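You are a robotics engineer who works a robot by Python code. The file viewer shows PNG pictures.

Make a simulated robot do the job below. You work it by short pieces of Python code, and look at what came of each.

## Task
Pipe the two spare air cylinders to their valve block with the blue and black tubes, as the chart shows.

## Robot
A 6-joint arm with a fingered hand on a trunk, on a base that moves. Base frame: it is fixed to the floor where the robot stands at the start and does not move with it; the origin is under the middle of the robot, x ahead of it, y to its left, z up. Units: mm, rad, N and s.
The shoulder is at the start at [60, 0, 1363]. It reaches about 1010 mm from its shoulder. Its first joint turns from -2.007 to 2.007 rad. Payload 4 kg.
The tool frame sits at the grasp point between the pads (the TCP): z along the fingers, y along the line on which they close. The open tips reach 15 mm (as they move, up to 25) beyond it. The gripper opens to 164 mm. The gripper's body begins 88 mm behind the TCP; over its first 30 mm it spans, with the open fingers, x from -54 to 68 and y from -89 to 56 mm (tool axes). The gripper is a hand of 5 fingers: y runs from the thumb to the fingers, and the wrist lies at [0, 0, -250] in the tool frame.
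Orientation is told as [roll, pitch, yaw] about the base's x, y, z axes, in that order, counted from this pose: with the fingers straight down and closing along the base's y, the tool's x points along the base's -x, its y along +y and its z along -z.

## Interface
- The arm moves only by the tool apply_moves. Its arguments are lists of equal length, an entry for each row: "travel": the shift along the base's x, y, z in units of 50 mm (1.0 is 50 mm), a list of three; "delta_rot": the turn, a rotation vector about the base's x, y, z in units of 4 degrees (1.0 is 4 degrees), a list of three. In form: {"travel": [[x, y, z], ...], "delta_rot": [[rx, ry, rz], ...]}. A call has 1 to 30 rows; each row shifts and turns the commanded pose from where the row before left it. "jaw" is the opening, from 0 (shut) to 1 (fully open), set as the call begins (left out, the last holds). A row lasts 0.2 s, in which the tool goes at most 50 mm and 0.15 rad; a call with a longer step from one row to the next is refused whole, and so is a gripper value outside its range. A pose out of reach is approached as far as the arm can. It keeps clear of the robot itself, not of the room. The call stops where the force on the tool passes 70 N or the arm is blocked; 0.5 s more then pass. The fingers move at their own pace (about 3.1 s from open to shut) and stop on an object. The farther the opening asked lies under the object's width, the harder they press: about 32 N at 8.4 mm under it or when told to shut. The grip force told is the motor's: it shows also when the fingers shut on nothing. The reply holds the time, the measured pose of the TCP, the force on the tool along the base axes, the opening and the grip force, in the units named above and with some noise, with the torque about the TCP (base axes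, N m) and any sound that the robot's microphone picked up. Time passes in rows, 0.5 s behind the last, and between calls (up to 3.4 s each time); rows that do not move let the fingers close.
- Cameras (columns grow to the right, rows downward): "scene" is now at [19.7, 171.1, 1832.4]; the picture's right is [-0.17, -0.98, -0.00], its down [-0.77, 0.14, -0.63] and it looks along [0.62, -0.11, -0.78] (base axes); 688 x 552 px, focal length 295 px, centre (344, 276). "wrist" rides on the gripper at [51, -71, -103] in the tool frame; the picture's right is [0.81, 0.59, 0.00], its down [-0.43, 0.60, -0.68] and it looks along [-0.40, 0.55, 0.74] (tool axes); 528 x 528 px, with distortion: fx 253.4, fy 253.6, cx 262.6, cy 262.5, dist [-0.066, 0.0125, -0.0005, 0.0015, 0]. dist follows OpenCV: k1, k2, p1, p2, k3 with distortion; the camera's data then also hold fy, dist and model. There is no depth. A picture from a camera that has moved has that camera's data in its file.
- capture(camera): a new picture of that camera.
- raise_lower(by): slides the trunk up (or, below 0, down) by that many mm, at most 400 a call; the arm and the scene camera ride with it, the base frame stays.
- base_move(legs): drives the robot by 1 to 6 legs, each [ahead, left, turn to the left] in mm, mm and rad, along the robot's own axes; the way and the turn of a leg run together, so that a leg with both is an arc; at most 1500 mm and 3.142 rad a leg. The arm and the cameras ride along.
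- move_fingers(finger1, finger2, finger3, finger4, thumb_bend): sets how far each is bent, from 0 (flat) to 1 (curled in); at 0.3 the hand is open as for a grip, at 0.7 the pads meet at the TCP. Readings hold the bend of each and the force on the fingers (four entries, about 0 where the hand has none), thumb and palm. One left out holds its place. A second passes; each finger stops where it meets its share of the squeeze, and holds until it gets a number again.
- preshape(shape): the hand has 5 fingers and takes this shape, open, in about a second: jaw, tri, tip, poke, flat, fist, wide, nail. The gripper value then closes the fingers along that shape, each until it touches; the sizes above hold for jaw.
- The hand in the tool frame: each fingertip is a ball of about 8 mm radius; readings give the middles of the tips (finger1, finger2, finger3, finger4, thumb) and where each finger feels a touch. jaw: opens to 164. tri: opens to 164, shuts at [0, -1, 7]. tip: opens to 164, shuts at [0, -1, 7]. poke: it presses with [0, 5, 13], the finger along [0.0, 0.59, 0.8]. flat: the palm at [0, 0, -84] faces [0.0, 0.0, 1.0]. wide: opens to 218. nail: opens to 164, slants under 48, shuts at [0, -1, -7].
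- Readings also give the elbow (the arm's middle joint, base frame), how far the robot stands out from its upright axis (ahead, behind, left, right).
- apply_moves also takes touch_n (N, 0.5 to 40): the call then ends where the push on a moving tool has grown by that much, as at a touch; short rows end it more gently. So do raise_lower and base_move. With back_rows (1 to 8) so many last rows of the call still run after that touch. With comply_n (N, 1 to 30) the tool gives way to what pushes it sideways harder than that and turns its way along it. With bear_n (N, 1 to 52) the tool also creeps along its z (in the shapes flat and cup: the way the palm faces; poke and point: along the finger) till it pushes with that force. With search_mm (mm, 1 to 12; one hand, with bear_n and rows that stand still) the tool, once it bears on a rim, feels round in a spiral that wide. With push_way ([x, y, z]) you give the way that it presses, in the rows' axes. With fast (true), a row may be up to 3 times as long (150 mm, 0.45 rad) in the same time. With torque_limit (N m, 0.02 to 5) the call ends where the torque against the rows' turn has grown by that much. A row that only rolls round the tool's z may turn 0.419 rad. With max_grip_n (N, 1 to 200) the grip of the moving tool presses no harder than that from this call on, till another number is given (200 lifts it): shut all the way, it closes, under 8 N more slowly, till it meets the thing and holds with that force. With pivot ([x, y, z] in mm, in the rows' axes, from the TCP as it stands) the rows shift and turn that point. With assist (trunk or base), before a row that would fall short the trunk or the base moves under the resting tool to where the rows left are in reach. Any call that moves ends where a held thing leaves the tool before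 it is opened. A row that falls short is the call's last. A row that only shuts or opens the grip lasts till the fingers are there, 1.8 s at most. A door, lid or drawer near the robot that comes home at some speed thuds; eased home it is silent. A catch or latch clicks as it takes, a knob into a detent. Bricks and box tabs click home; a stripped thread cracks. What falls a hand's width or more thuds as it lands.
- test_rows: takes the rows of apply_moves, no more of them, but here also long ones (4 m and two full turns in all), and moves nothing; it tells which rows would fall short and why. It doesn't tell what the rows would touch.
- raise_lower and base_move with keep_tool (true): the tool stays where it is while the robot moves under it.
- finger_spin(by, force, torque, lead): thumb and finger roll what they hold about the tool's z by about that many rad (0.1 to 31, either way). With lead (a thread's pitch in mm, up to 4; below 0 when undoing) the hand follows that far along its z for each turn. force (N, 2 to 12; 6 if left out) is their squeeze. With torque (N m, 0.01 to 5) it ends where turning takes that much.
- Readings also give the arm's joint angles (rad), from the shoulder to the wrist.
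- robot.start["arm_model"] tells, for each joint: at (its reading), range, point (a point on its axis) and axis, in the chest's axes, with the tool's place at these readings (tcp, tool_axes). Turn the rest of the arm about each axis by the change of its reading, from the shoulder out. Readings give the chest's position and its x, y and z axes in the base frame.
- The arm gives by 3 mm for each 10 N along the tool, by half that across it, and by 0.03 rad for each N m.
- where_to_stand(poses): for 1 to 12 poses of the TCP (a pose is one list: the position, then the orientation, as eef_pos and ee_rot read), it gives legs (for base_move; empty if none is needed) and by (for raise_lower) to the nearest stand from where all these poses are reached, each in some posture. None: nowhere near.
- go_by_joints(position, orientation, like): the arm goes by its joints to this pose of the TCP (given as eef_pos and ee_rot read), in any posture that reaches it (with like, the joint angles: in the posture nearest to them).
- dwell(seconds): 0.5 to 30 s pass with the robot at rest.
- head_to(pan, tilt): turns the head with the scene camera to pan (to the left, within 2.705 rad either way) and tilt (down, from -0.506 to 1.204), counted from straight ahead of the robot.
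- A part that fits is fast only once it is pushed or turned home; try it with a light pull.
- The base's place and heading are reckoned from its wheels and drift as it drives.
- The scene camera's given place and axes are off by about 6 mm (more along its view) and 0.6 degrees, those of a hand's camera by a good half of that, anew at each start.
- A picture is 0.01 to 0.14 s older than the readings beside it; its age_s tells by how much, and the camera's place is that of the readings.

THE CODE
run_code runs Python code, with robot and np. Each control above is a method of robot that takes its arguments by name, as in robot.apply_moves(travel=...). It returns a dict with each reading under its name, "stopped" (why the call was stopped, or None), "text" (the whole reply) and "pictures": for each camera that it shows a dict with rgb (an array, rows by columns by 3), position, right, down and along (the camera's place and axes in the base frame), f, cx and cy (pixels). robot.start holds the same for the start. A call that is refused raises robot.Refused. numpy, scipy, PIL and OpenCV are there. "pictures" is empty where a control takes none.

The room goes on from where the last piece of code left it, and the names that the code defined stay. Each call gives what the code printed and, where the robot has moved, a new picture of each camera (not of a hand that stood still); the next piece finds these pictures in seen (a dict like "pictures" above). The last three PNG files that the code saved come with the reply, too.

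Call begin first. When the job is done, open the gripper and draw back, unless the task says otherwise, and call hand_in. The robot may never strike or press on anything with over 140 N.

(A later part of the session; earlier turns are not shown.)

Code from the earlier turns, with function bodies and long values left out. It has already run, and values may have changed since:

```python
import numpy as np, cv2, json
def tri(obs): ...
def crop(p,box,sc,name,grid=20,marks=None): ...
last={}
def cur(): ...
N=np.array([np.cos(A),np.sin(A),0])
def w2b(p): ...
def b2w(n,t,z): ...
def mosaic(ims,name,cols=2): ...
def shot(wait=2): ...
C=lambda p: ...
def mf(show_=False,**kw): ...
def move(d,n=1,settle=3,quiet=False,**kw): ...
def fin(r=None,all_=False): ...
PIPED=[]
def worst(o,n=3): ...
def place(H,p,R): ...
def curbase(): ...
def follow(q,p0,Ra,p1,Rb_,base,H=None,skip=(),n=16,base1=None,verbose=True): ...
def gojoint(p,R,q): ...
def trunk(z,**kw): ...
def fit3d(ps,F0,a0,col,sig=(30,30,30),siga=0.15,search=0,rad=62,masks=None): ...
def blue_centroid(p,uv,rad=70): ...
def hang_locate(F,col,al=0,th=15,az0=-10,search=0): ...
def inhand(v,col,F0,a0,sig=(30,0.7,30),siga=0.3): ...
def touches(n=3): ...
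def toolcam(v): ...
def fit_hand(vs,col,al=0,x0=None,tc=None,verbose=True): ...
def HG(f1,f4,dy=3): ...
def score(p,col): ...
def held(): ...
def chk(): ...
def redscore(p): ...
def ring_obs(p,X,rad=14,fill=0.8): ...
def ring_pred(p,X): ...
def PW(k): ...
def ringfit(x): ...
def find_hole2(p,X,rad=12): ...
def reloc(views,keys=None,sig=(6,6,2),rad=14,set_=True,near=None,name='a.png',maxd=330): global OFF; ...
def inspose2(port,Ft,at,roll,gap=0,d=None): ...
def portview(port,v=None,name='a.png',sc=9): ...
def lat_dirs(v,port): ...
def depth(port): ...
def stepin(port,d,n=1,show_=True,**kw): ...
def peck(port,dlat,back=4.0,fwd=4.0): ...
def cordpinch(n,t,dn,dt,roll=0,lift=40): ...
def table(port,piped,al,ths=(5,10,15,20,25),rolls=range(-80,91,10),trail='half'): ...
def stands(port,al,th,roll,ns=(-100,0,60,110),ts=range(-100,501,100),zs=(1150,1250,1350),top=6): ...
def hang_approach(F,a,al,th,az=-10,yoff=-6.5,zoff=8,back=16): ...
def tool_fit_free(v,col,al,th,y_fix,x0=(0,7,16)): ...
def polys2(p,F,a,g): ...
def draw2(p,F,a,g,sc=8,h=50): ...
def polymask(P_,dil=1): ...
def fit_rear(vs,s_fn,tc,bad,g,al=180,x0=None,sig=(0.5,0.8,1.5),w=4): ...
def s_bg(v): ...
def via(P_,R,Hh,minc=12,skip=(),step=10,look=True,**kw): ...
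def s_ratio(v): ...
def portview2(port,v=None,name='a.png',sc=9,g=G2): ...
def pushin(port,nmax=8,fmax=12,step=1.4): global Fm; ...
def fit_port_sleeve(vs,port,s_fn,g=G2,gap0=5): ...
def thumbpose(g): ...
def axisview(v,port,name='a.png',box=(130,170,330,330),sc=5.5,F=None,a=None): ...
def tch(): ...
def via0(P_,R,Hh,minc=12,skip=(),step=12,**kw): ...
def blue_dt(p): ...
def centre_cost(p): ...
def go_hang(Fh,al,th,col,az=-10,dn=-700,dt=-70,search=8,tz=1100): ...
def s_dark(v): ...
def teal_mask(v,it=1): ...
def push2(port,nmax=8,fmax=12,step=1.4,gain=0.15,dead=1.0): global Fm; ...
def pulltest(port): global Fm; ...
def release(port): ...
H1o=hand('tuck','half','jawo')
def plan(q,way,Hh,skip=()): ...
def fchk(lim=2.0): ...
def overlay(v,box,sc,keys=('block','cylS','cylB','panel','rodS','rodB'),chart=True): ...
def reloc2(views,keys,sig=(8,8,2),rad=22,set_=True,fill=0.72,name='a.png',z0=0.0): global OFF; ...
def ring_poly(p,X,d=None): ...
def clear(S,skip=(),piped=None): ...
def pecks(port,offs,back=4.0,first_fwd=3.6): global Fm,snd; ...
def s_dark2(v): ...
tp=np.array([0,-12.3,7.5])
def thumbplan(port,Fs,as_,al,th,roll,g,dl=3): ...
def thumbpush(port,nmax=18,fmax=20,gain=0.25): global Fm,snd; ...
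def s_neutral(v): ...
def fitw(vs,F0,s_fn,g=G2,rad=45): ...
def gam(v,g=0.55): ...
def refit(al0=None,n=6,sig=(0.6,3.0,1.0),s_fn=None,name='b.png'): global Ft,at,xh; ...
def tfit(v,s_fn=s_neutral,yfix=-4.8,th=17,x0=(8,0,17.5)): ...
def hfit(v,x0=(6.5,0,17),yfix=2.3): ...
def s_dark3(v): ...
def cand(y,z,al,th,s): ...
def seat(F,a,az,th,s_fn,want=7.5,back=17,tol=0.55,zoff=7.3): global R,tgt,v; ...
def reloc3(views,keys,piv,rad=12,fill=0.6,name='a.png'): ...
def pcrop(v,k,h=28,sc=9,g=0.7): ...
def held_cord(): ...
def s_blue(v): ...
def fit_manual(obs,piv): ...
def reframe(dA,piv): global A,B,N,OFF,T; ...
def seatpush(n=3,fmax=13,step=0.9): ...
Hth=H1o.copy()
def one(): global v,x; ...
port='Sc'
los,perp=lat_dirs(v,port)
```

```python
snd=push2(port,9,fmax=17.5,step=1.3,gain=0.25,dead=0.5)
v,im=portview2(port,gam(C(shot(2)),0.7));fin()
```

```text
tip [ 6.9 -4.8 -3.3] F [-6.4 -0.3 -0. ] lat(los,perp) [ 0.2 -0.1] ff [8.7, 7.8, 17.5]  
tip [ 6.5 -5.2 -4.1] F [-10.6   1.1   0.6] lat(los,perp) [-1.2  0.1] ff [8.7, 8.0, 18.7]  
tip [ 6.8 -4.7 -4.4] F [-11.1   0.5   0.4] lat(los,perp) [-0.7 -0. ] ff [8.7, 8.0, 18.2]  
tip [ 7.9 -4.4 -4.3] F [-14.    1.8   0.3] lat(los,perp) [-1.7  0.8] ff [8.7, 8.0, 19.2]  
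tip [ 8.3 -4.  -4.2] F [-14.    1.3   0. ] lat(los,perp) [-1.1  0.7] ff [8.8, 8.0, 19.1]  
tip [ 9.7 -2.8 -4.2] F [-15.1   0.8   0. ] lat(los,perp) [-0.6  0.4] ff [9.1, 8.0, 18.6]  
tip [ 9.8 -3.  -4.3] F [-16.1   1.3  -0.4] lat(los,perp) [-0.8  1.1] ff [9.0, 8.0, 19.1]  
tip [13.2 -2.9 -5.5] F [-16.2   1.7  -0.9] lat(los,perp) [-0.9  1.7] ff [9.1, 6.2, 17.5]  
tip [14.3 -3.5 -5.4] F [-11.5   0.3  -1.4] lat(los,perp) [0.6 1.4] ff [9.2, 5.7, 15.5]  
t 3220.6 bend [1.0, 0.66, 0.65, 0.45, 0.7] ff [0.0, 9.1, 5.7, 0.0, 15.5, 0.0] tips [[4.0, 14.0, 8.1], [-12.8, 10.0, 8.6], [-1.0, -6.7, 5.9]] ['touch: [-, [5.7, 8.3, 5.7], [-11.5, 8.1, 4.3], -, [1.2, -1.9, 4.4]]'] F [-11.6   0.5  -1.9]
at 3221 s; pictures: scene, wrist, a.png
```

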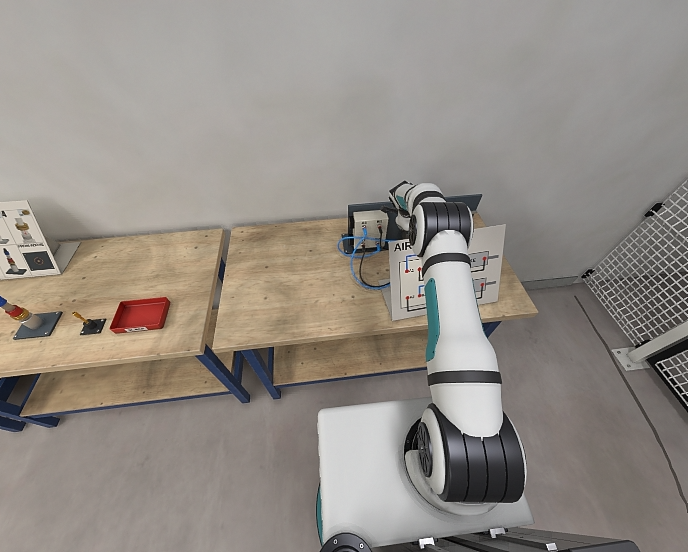

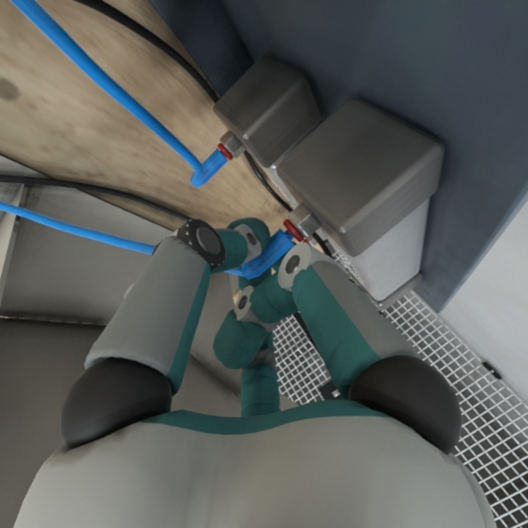

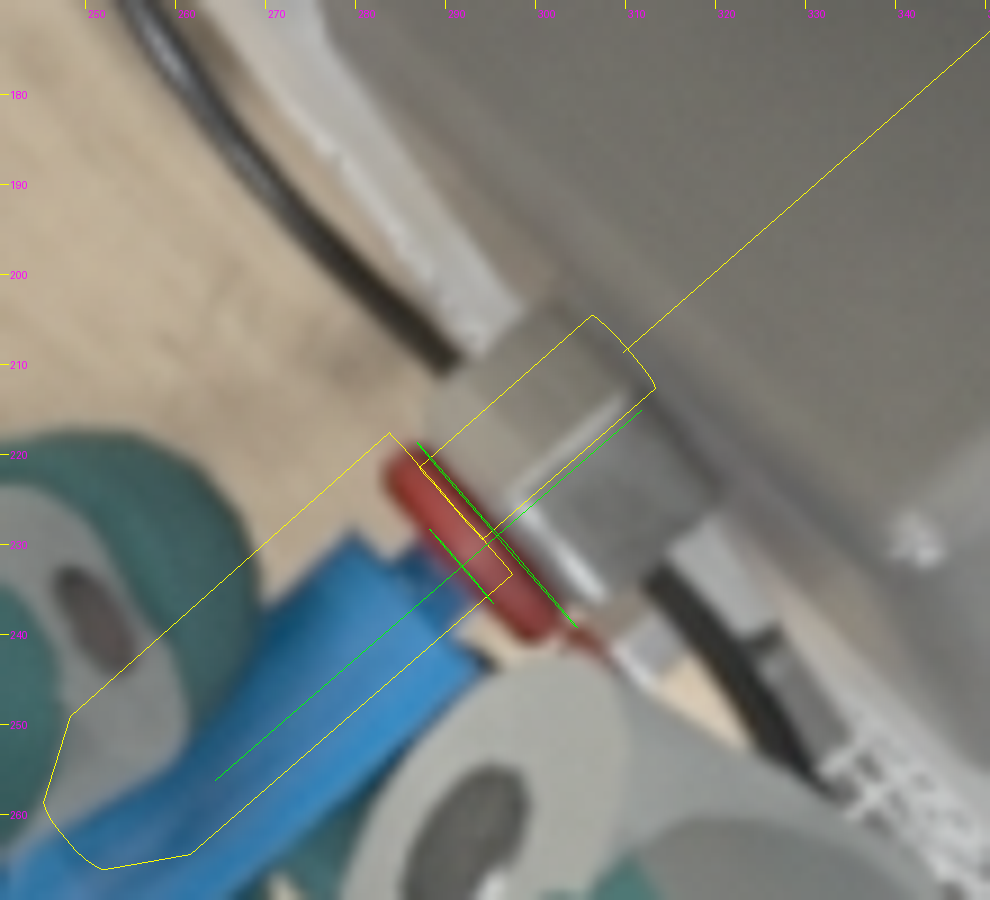

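```python
Fm,snd,r=stepin(port,-N*2.0)
if Fm[0]<-4: Fm,snd,r=stepin(port,-N*1.2)
mf(finger2=0.59,finger3=0.59,thumb_bend=0.59);mf(finger2=0.59,finger3=0.59,thumb_bend=0.59);fin()
v=C(shot(2))
axisview(gam(v,0.7),port)
```

```text
tip [14.2 -3.6 -5.3] F [-10.    1.   -1.5] lat(los,perp) [0.1 1.8] ff [8.8, 5.7, 15.7]  
tip [13.9 -3.6 -5. ] F [-7.4  1.  -2. ] lat(los,perp) [0.3 2.1] ff [8.7, 5.7, 15.5]  
t 3225.0 bend [1.0, 0.59, 0.59, 0.45, 0.59] ff [0.0, 0.0, 0.0, 0.0, 0.1, 0.0] tips [[17.6, 25.2, 5.9], [-18.1, 25.6, 7.3], [0.4, -30.8, 5.5]] [] F [ 0.2 -0.3  0.1]
at 3226 s; pictures: scene, wrist, a.png
```

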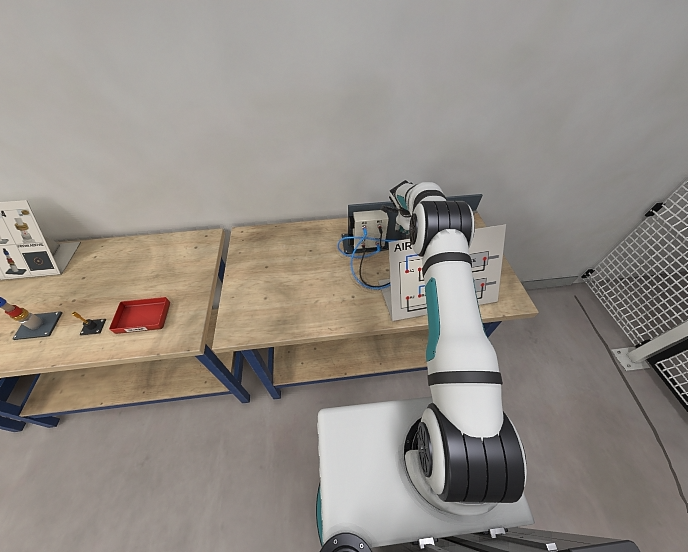

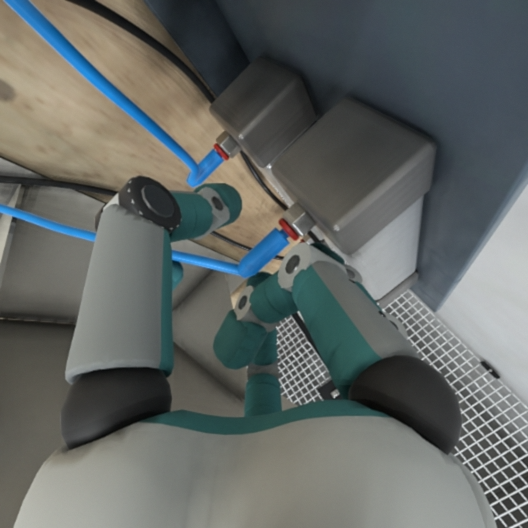

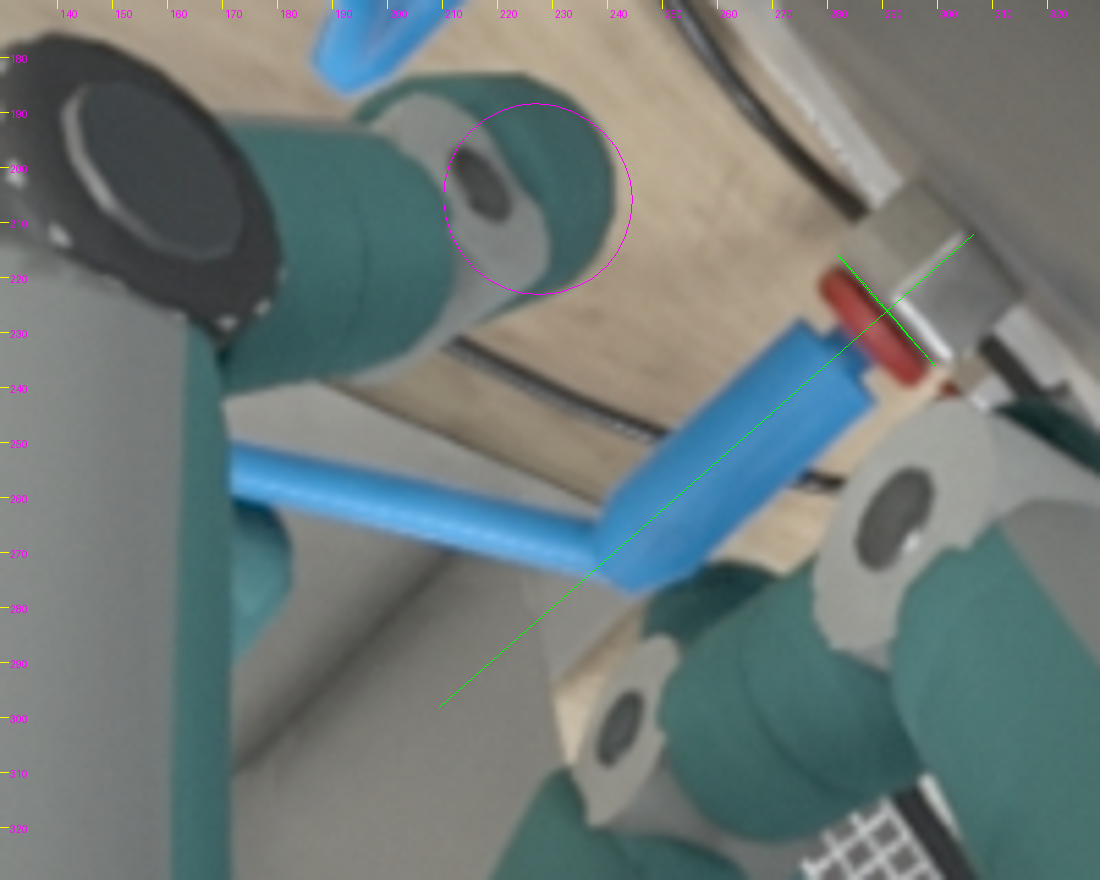

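```python
reloc2([v],['Sc'],(4,1.5,1),rad=16,set_=True,fill=0.5,name=None)
print(tp)
for roll in (20,24,28):
    pt,Rt=thumbplan(port,PW(port)-N*3,N,0,10,roll,7)
    print(roll,w2b(pt),worst(clear(np.vstack([place(Hth,pt+d_,Rt) for d_ in (0*N,N*14,-Rt[:,2]*28)]),skip=(port,))))
pt,Rt=thumbplan(port,PW(port)-N*3,N,0,10,24,7)
p0,R0_=cur();b=curbase()
way=[(p0,R0_,b),(p0-R0_[:,2]*28,R0_,b),(pt-Rt[:,2]*28,Rt,b),(pt,Rt,b)]
plan(np.array(last['joint angles']),way,H1o,skip=(port,))
```

```text
offset [6.2 8.9 0.1] sd [0.7 1.2 0.8] [(0, 'Sc', 0.95, [-0.0, -0.1])]
[  0.  -12.3   7.5]
20 [ 698.38 -329.86 1030.91] [('cylS', 26.0), ('chart2', 29.8), ('block', 45.7)]
24 [ 698.38 -329.19 1031.68] [('cylS', 26.3), ('chart2', 30.5), ('block', 38.7)]
28 [ 698.38 -328.45 1032.41] [('cylS', 26.5), ('chart2', 31.4), ('block', 31.8)]
[ 725. -305. 1048.] (np.float64(-96.2711670782637), np.float64(-128.75617417968365), -0.011000000000000003, np.float64(1330.8)) tether 187  q [ 0.1   1.1   0.    1.06  2.54 -0.69 -1.3 ] margin 0.31 jump 0.01 [('cylS', 6.6), ('block', 32.4), ('B1', 47.8)]
[ 694. -318. 1057.] (np.float64(-96.2711670782637), np.float64(-128.75617417968365), -0.011000000000000003, np.float64(1330.8)) tether 202  q [ 0.12  1.08  0.    1.05  2.61 -0.84 -1.41] margin 0.25 jump 0.01 [('cylS', 16.2), ('chart2', 30.5), ('block', 45.5)]
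[ 698. -329. 1032.] (np.float64(-96.2711670782637), np.float64(-128.75617417968365), -0.011000000000000003, np.float64(1330.8)) tether 210  q [ 0.13  1.15  0.    0.99  2.61 -0.83 -1.42] margin 0.25 jump 0.0 [('chart2', 30.5), ('cylS', 40.2), ('block', 44.9)]
at 3226 s; pictures: none, as the robot has not moved
```

```python
via0(p0-R0_[:,2]*28-N*2,R0_,H1o,minc=5,skip=(port,),step=7)
via0(pt-Rt[:,2]*28,Rt,H1o,skip=(port,),step=8)
mf(thumb_bend=0.68);mf(thumb_bend=0.68);fin()
va=C(shot(2))
via0(pt+los*1.5,Rt,Hth,skip=(port,),step=4);fin()
v=C(shot(2))
mosaic([axisview(gam(x,0.7),port,name=None,box=(170,140,370,330),sc=3.8) for x in (va,v)],'a.png',2)
```

```text
q [ 0.1   1.09  0.    1.07  2.54 -0.68 -1.3 ] margin 0.31 jump 0.01 [('cylS', 6.6), ('block', 32.4), ('B1', 47.8)]
  q [ 0.12  1.08  0.    1.05  2.61 -0.84 -1.41] margin 0.25 jump 0.01 [('cylS', 18.4), ('chart2', 30.5), ('block', 48.2)]
t 3231.6 bend [1.0, 0.59, 0.59, 0.45, 0.68] ff [0.0, 0.1, 0.0, 0.1, 0.1, 0.0] tips [[17.6, 25.2, 5.9], [-18.1, 25.6, 7.3], [-0.2, -11.9, 7.0]] [] F [ 0.  0. -0.] 
  q [ 0.13  1.15  0.    0.99  2.61 -0.83 -1.42] margin 0.24 jump 0.0 [('chart2', 30.3), ('cylS', 40.0), ('block', 44.2)]
t 3234.4 bend [1.0, 0.59, 0.59, 0.45, 0.68] ff [0.1, 0.0, 0.0, 0.0, 0.0, 0.0] tips [[17.6, 25.2, 5.9], [-18.1, 25.6, 7.3], [-0.2, -11.9, 7.0]] [] F [ 0.1 -0.2  0.2]
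at 3235 s; pictures: scene, wrist, a.png
```

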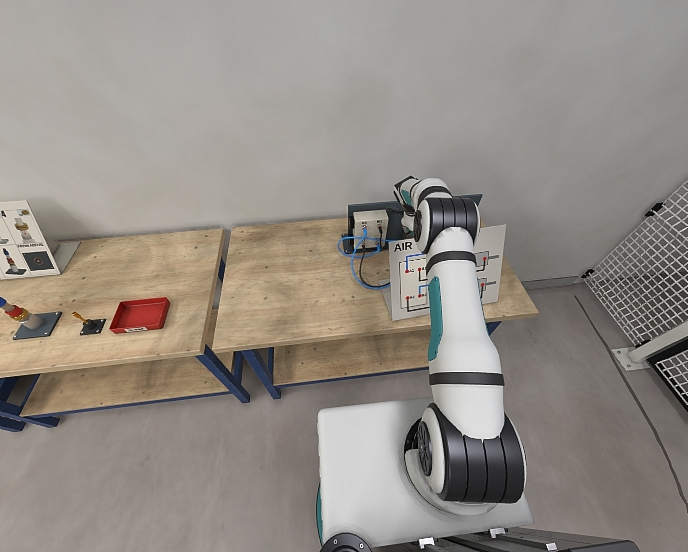

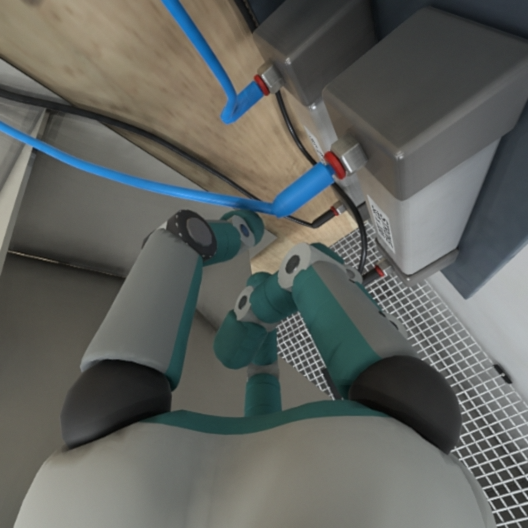

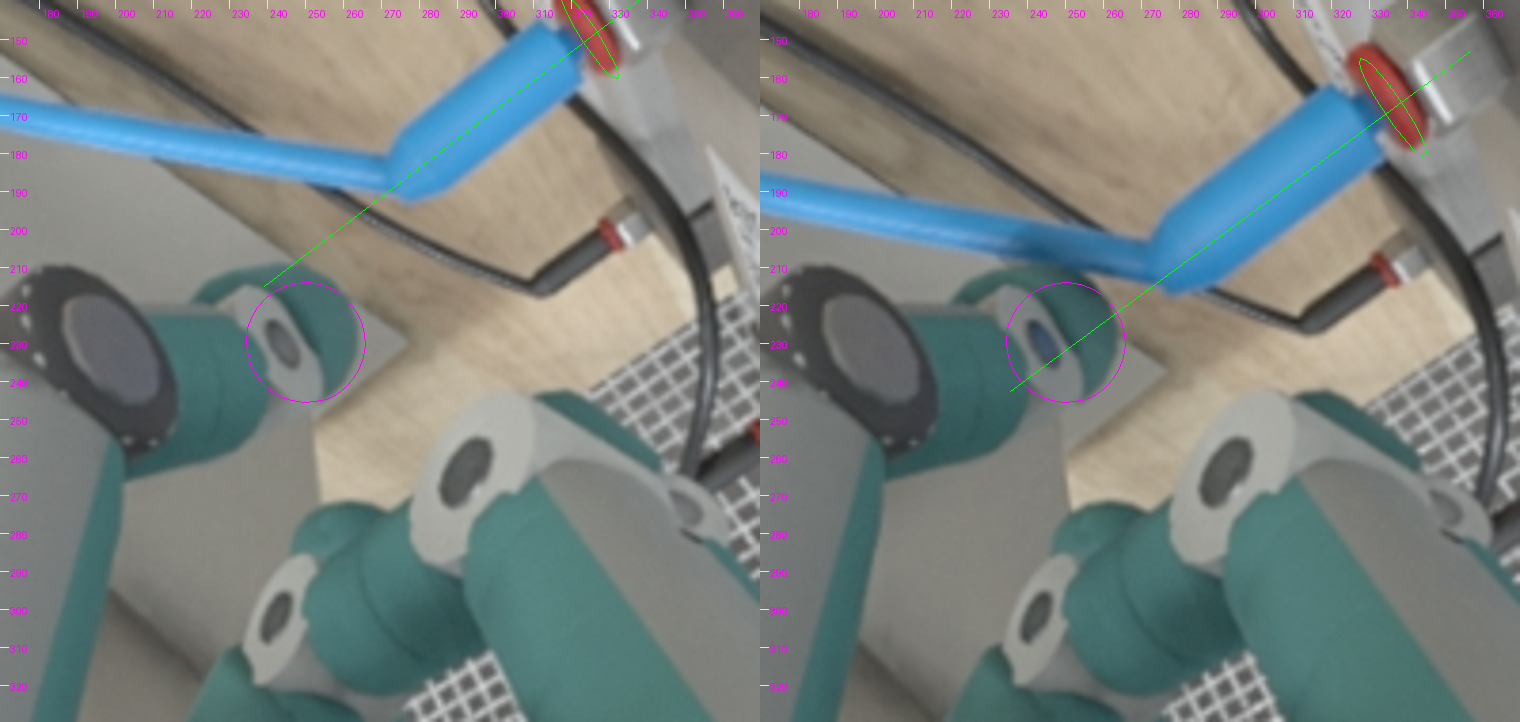

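```python
los,perp=lat_dirs(v,port);print(w2b(los),w2b(perp))
Xb,e=tri([(va,(275.5,184.5)),(v,(277,208.5))]);print(w2b(Xb-PW(port)),e,(Xb-PW(port))@los,(Xb-PW(port))@perp)
p,R=cur();th_=p+R@np.array(last['fingertips'][4]);d=th_-Xb
print('thumb - ball: n',d@N,'los',d@los,'perp',d@perp, 'thumb-port los',(th_-PW(port))@los)
mosaic([crop(gam(x,0.7),b_,10,None,5) for x,b_ in ((va,(255,160,315,210)),(v,(255,184,315,234)))],'a.png',2)
```

```text
[-0.   -0.78 -0.63] [ 0.    0.63 -0.78]
[-31.22   0.56  -1.05] [0.3, 0.3] 0.22477903754137754 1.1718864171913295
thumb - ball: n -19.300843233323395 los 3.947289488854469 perp -2.6808768631023026 thumb-port los 4.172068526395846
at 3235 s; pictures: a.png
```

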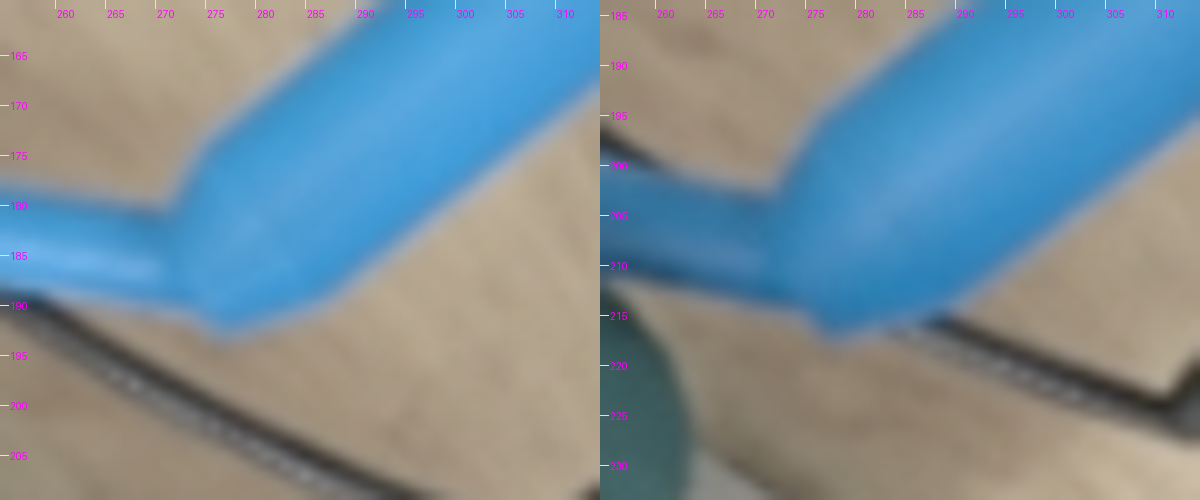

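```python
move(perp*1.0+N*3,2,quiet=True)
thumbpush(port,nmax=12,fmax=8)
v=C(shot(2));axisview(gam(v,0.7),port,box=(170,140,370,300),sc=5.5)
```

```text
F [-0.4 -0.1  0. ] thumb [-0.2, -11.9, 7.0] contact None 
F [-0.6  0.4 -0. ] thumb [-0.2, -11.9, 7.0] contact None 
F [-1.1  0.1 -0.3] thumb [0.5, -13.2, 6.7] contact None 
F [-1.8  0.2 -0.6] thumb [0.5, -13.2, 6.7] contact None 
F [-2.8  0.3 -0.6] thumb [0.3, -11.7, 7.3] contact None 
F [-4.9  0.1 -1.1] thumb [-0.9, -13.3, 6.4] contact [7.9 1.  0.2] 
F [-5.6  0.5 -1.5] thumb [-0.3, -6.9, 5.8] contact [6.8 1.2 0.4] 
F [-7.9  0.7 -1.2] thumb [-0.1, -13.3, 5.8] contact [ 5.9 -0.4  0.5] 
F [-8.4  0.5 -0.6] thumb [-0.2, -9.9, 5.4] contact [ 6.4 -0.2 -0.9] ['heard: snap']
at 3250 s; pictures: scene, wrist, a.png
```

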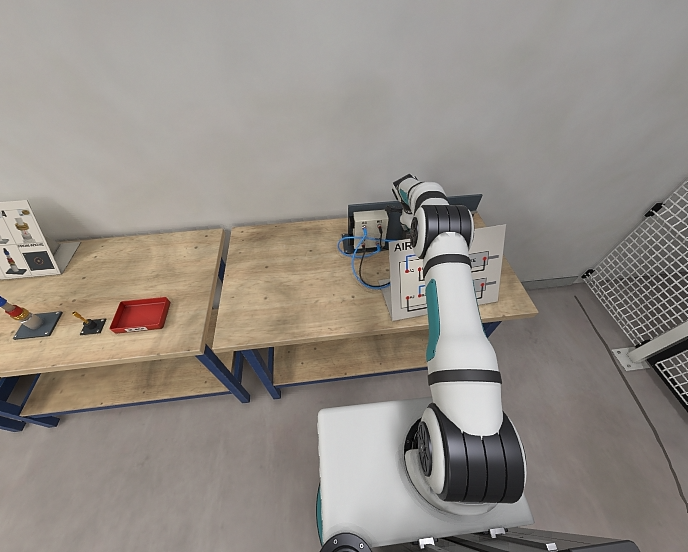

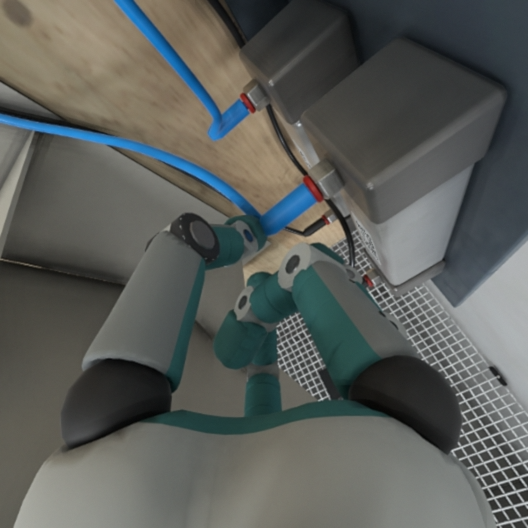

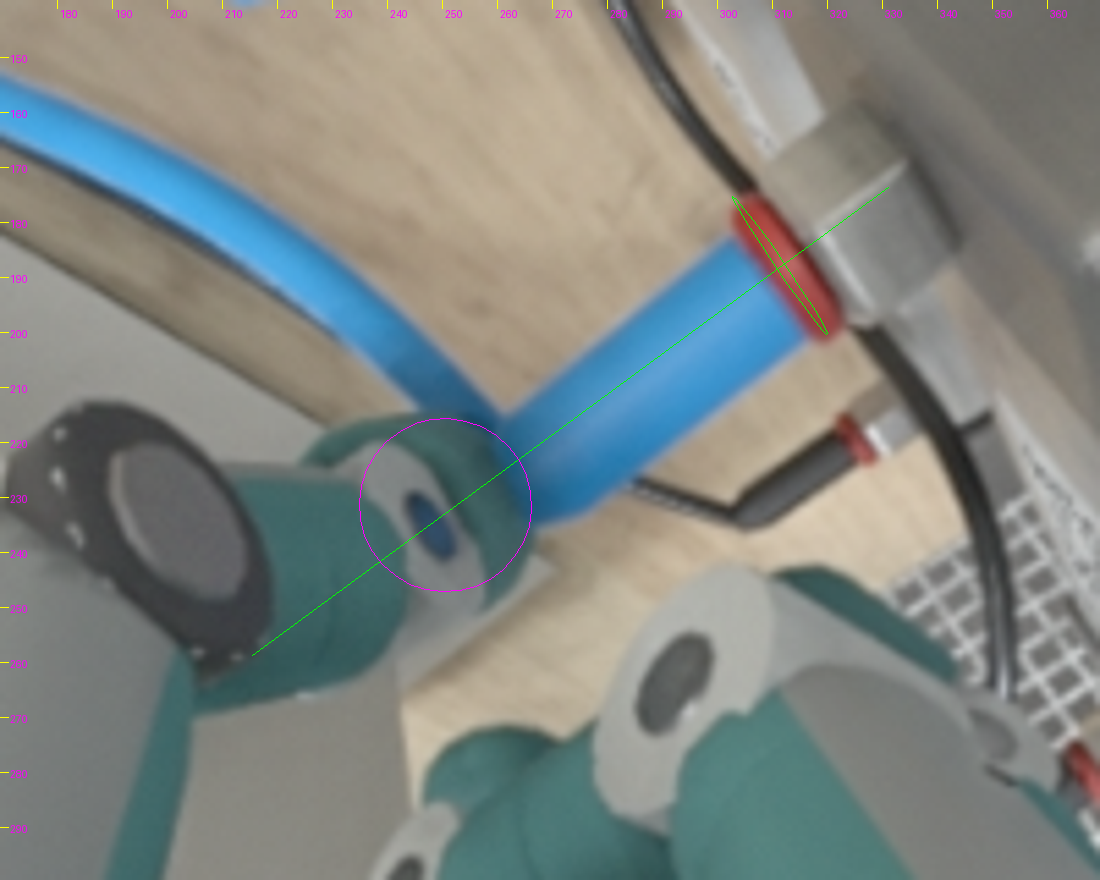

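```python
thumbpush(port,nmax=2,fmax=11)
move(-N*9,3,quiet=True);fin()
if port not in PIPED: PIPED.append(port)
v=C(shot(2));axisview(gam(v,0.7),port,box=(170,140,370,300),sc=5.5)
```

```text
F [-10.    0.8  -0.9] thumb [-0.7, -7.0, 6.1] contact [ 6.4  0.  -0.2] 
F [-12.3   1.1  -1.3] thumb [0.2, -10.8, 6.8] contact [ 5.2  0.3 -0.3] 
t 3254.8 bend [1.0, 0.59, 0.59, 0.45, 0.68] ff [0.0, 0.1, 0.0, 0.0, 0.0, 0.1] tips [[17.6, 25.2, 5.9], [-18.1, 25.6, 7.3], [-0.2, -10.9, 6.5]] [] F [-0.3 -0.5  0. ] 
at 3255 s; pictures: scene, wrist, a.png
```

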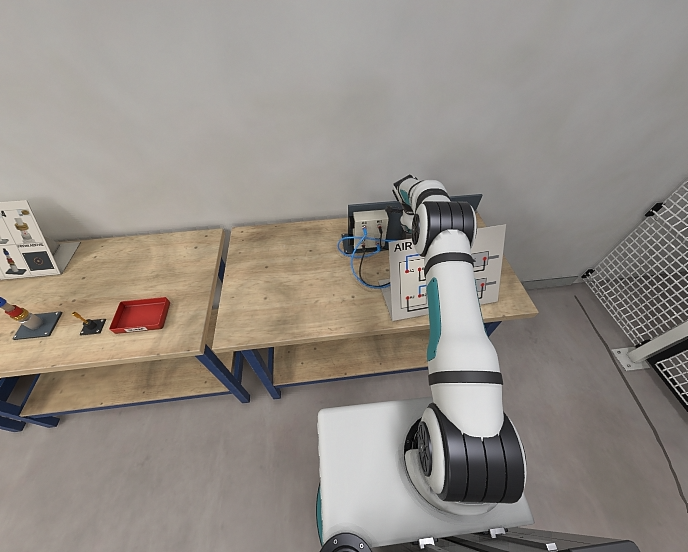

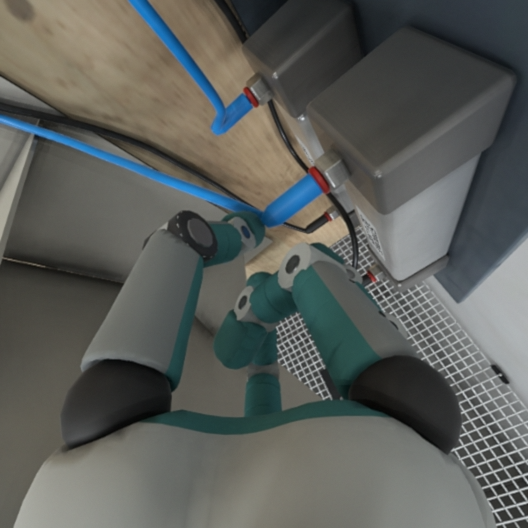

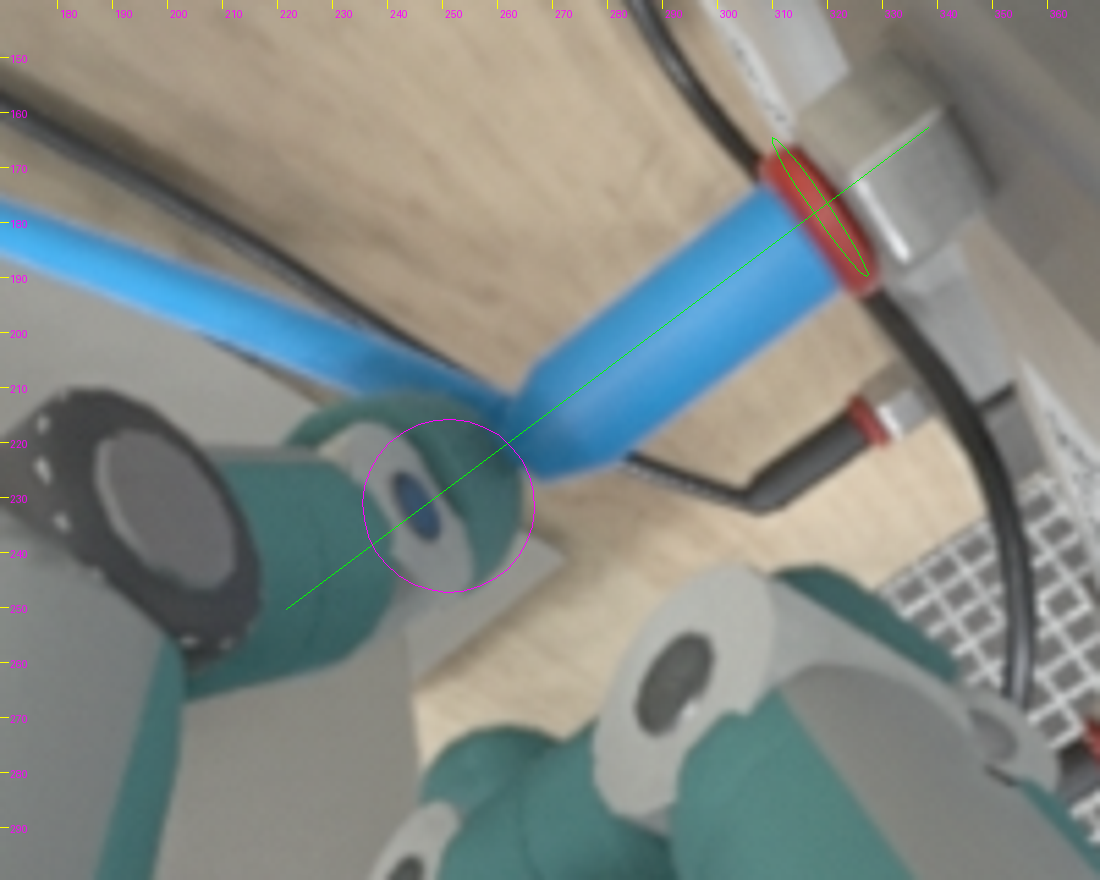

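```python
move(-N*4,2,quiet=True)
p0,R0_=cur()
via0(p0-R0_[:,2]*28,R0_,Hth,skip=(port,),step=7)
mf(thumb_bend=0.59);mf(thumb_bend=0.59)
Ft,at=cand(1.5,7,0,13,19)
pg,Rg=inspose2(port,Ft,at,24,gap=0);pg=pg+los*4.5+perp*0.5
print(worst(clear(place(H1o,pg,Rg),skip=(port,))))
via0(pg-Rg[:,2]*28-N*3,Rg,H1o,minc=5,skip=(port,),step=8)
via0(pg,Rg,H1o,minc=5,skip=(port,),step=4,touch_n=3);fin()
v,im=portview2(port,gam(C(shot(2)),0.7))
```

```text
q [ 0.11  1.11  0.    1.01  2.61 -0.85 -1.41] margin 0.25 jump 0.0 [('cylS', 33.7), ('chart2', 37.0), ('block', 39.9)]
[('cylS', 8.6), ('block', 29.4), ('panel', 46.3)]
  q [ 0.1   1.15  0.    0.95  2.61 -0.83 -1.41] margin 0.25 jump 0.0 [('cylS', 20.1), ('chart2', 36.5), ('block', 48.9)]
  q [ 0.11  1.24  0.    0.85  2.62 -0.83 -1.43] margin 0.24 jump 0.01 [('cylS', 8.6), ('block', 29.4), ('panel', 46.3)]
t 3264.9 bend [1.0, 0.59, 0.59, 0.45, 0.59] ff [0.0, 0.1, 0.1, 0.0, 0.1, 0.0] tips [[17.6, 25.2, 5.9], [-18.1, 25.6, 7.3], [-0.8, -30.1, 5.6]] [] F [-0.1  0.4 -0. ]
at 3265 s; pictures: scene, wrist, a.png
```

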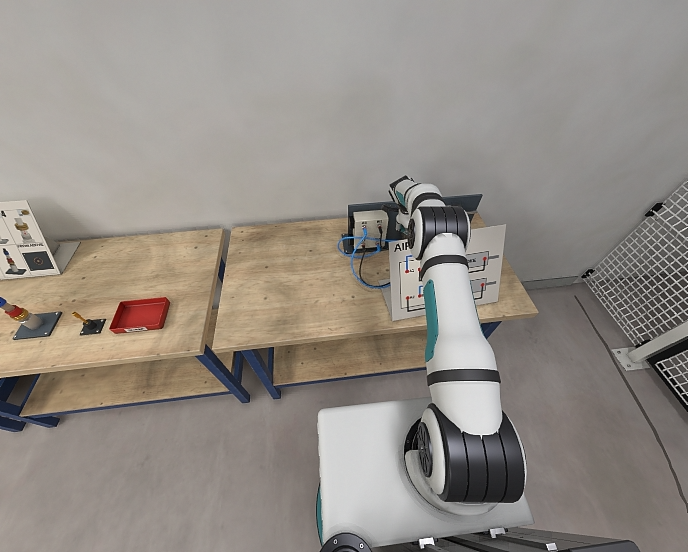

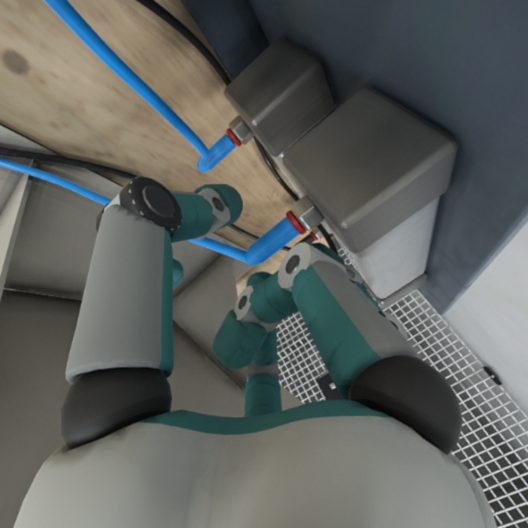

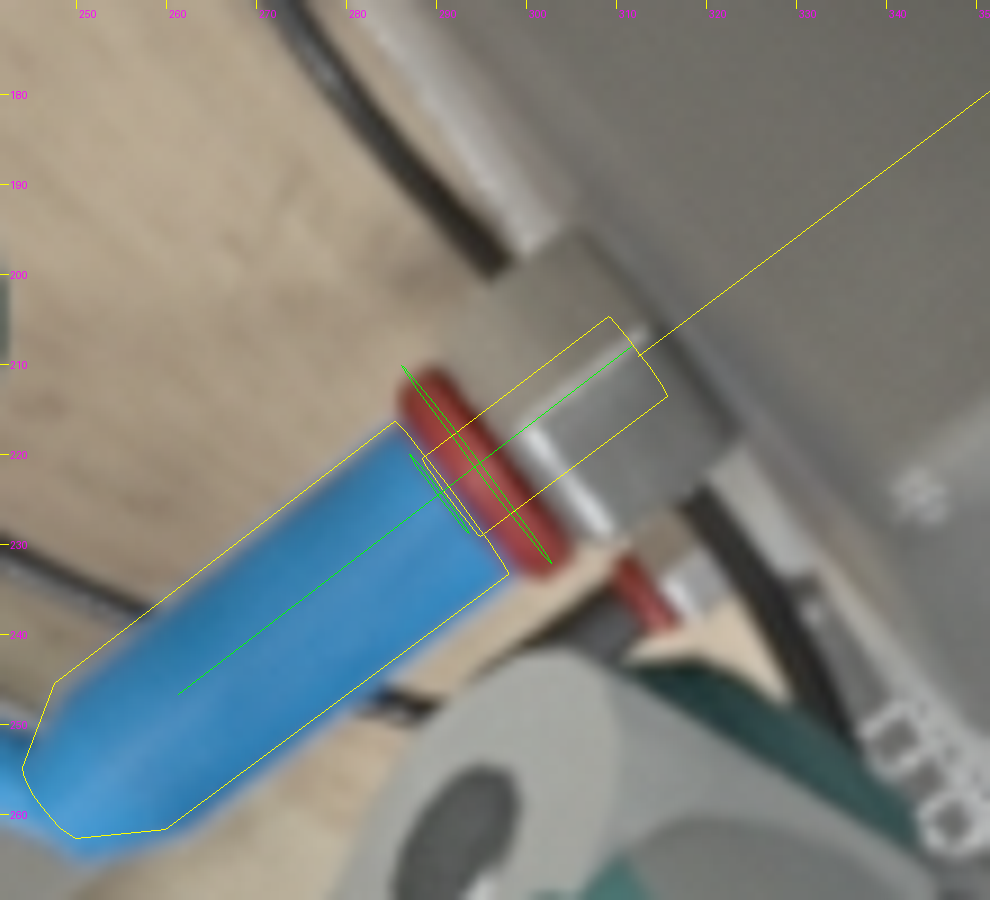

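```python
mf(finger2=.645,finger3=.645,thumb_bend=.665);mf(finger2=.645,finger3=.645,thumb_bend=.665);fin()
mf(finger2=.68,finger3=.68,thumb_bend=.70);fin()
mf(finger2=.68,finger3=.68,thumb_bend=.70);fin()
v,im=portview2(port,gam(C(shot(2)),0.7))
```

```text
t 3267.2 bend [1.0, 0.64, 0.64, 0.45, 0.66] ff [0.1, 0.1, 0.0, 0.0, 0.0, 0.0] tips [[11.8, 16.3, 6.6], [-13.0, 16.7, 7.0], [0.3, -16.4, 6.1]] [] F [-0.3 -0.1  0.1] 
t 3268.6 bend [1.0, 0.66, 0.67, 0.45, 0.69] ff [0.1, 5.4, 5.1, 0.0, 11.3, 0.1] tips [[7.9, 12.0, 8.3], [-8.4, 10.9, 6.9], [0.3, -9.8, 7.0]] ['touch: [-, [7.1, 7.1, 6.5], [-5.2, 6.0, 5.7], -, [0.2, -5.5, 6.7]]'] F [-0.6  1.2  0.1] 
t 3270.0 bend [1.0, 0.66, 0.67, 0.45, 0.7] ff [0.0, 5.0, 5.2, 0.0, 11.0, 0.0] tips [[7.9, 12.0, 8.3], [-8.4, 10.9, 6.9], [-0.1, -10.0, 7.6]] ['touch: [-, [8.4, 7.1, 7.1], [-4.7, 6.5, 5.2], -, [1.3, -4.5, 5.8]]'] F [-0.9  1.2 -0.1]
at 3271 s; pictures: scene, wrist, a.png
```

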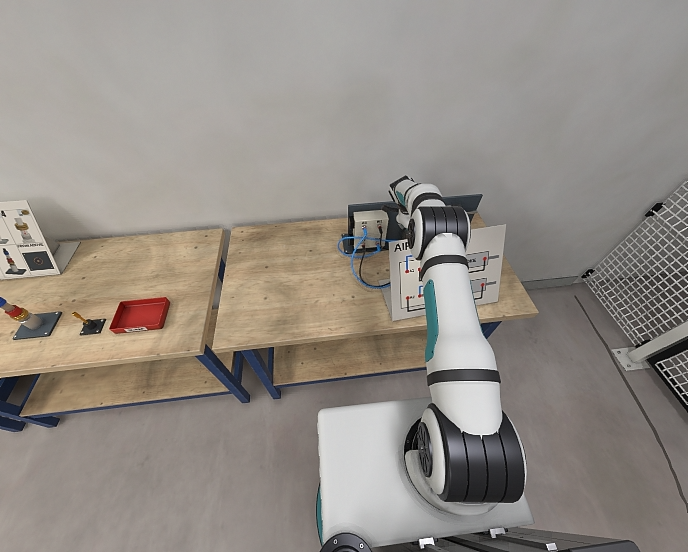

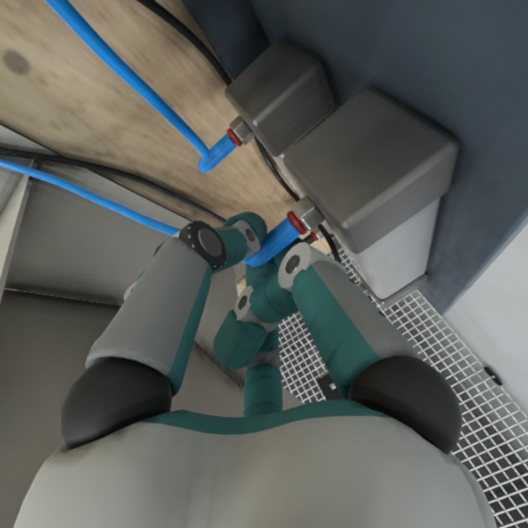

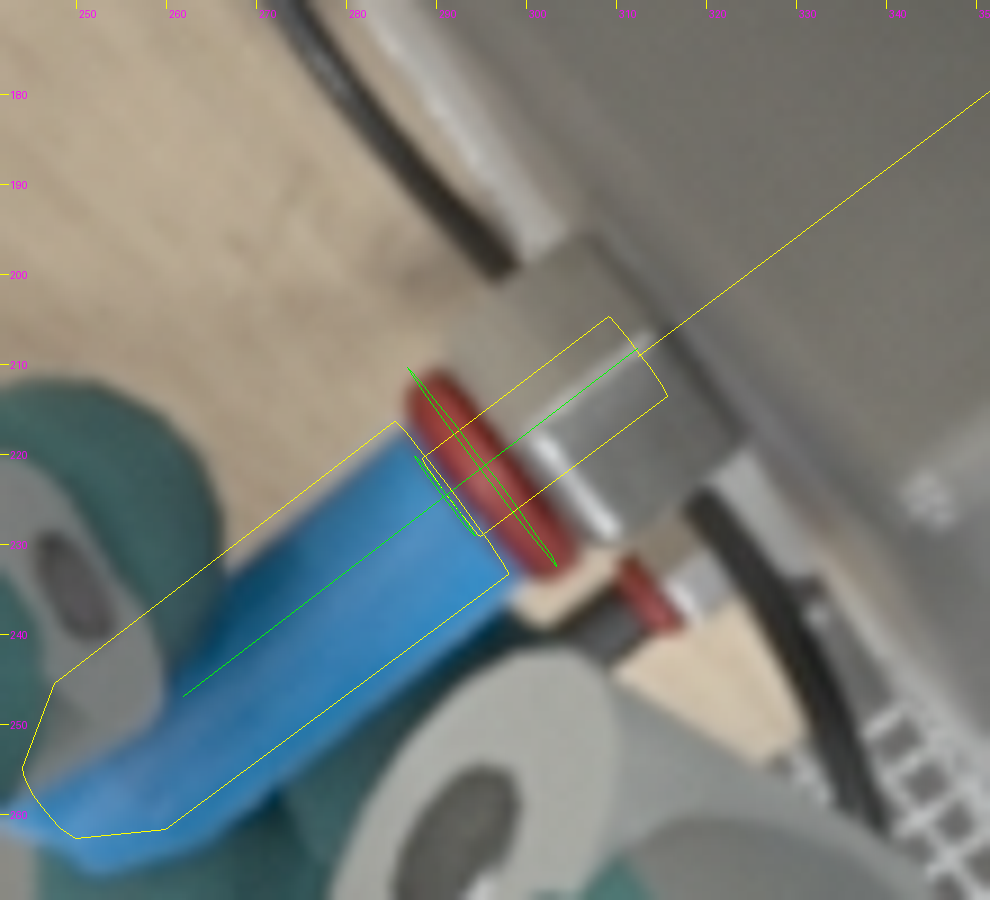

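```python
pulltest(port)
```

```text
tip [10.9 -3.2 -2.6] F [ 2.   0.2 -0.2] lat(los,perp) [-0.   0.3] ff [3.0, 2.8, 7.8]  
tip [11.5 -4.2 -1.2] F [2.1 0.5 0.1] lat(los,perp) [-0.5  0.3] ff [6.1, 3.0, 11.4]  
tip [10.5 -3.4 -2.1] F [ 6.5  1.1 -0.2] lat(los,perp) [-0.8  0.8] ff [6.2, 2.9, 10.9]  
tip [10.8 -3.5 -2.4] F [ 3.6  1.  -0.1] lat(los,perp) [-0.8  0.7] ff [5.9, 3.3, 11.1]
at 3276 s; pictures: scene, wrist, a.png
```

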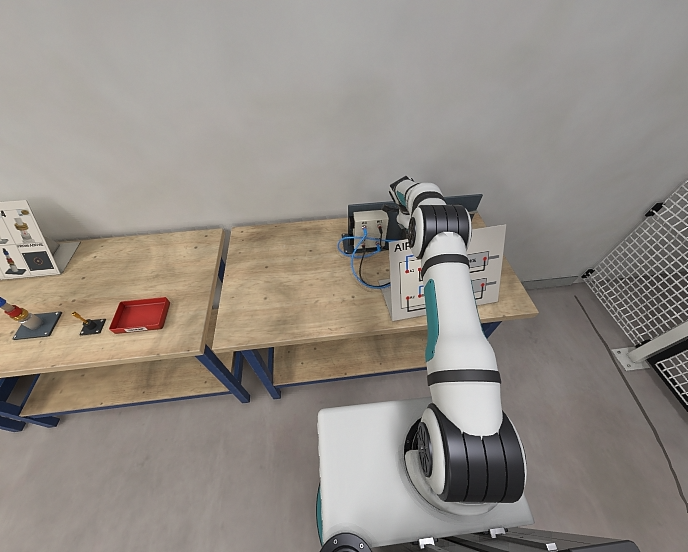

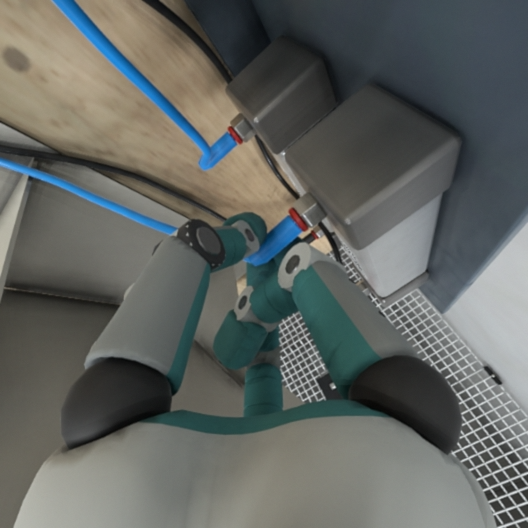

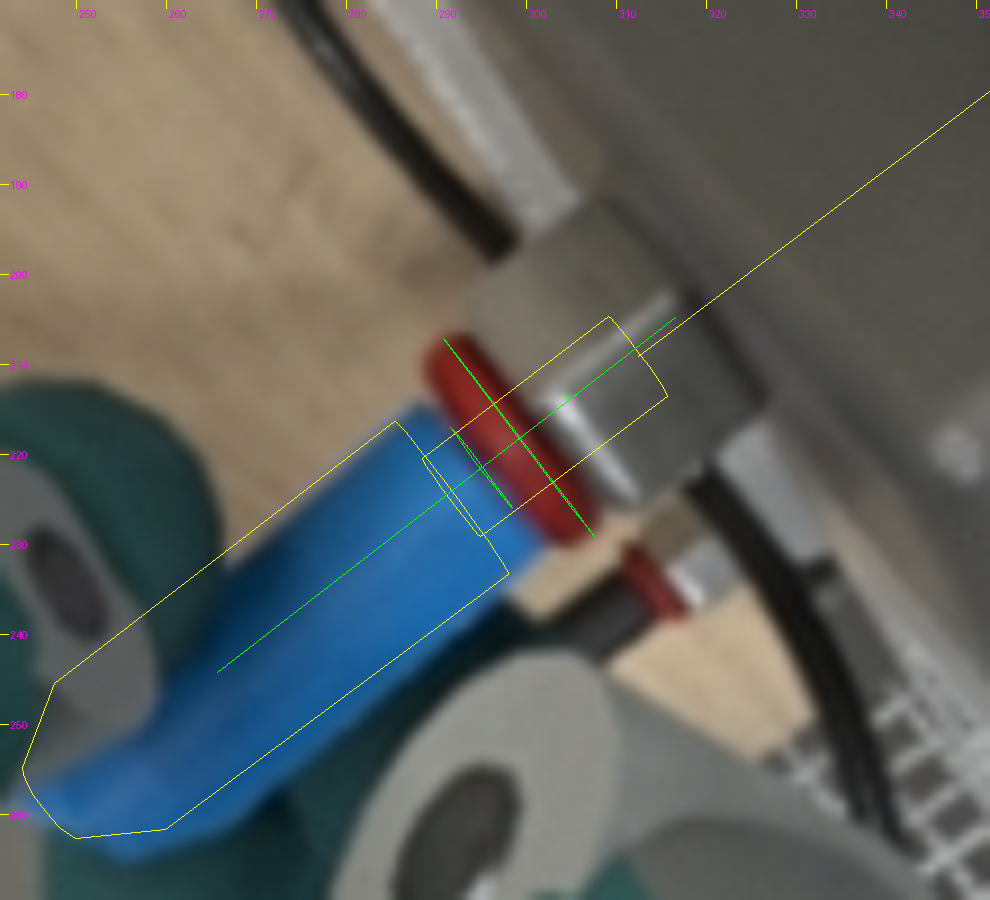

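```python
Fm,snd,r=stepin(port,N*1.3)
release(port)
p0,R0_=cur()
va=C(shot(2))
via0(p0-R0_[:,2]*35-N*2,R0_,H1o,minc=5,skip=(port,),step=7)
vb=C(shot(2))
p1=cur()[0]
via0(b2w(724,w2b(p1)[1]-10,1130),R0_,H1o,minc=8,skip=(port,),step=10)
vc=C(shot(2))
mosaic([pcrop(va,'Sc',h=24,sc=8),pcrop(vb,'Bc',h=24,sc=8),pcrop(vc,'Sc',h=24,sc=8),pcrop(vc,'Bc',h=24,sc=8),pcrop(vc,'Sr',h=24,sc=8),pcrop(vb,'Br',h=24,sc=8)],'a.png',3)
```

```text
tip [10.8 -5.3 -2.1] F [ 0.6  1.6 -0.1] lat(los,perp) [-1.2  1.1] ff [5.5, 3.4, 11.7]  
t 3279.2 bend [1.0, 0.59, 0.59, 0.45, 0.59] ff [0.0, 0.0, 0.1, 0.0, 0.1, 0.0] tips [[17.9, 24.2, 5.6], [-18.3, 23.7, 6.4], [-0.1, -29.3, 5.5]] [] F [ 0.3  0.1 -0.3] 
  q [ 0.1   1.12  0.    0.99  2.61 -0.82 -1.39] margin 0.25 jump 0.01 [('cylS', 12.1), ('block', 30.2), ('panel', 49.0)]
  q [ 0.11  1.04  0.    0.94  2.66 -0.93 -1.49] margin 0.2 jump 0.01 [('cylS', 23.0), ('block', 50.4), ('B1', 54.4)]
at 3287 s; pictures: scene, wrist, a.png
```

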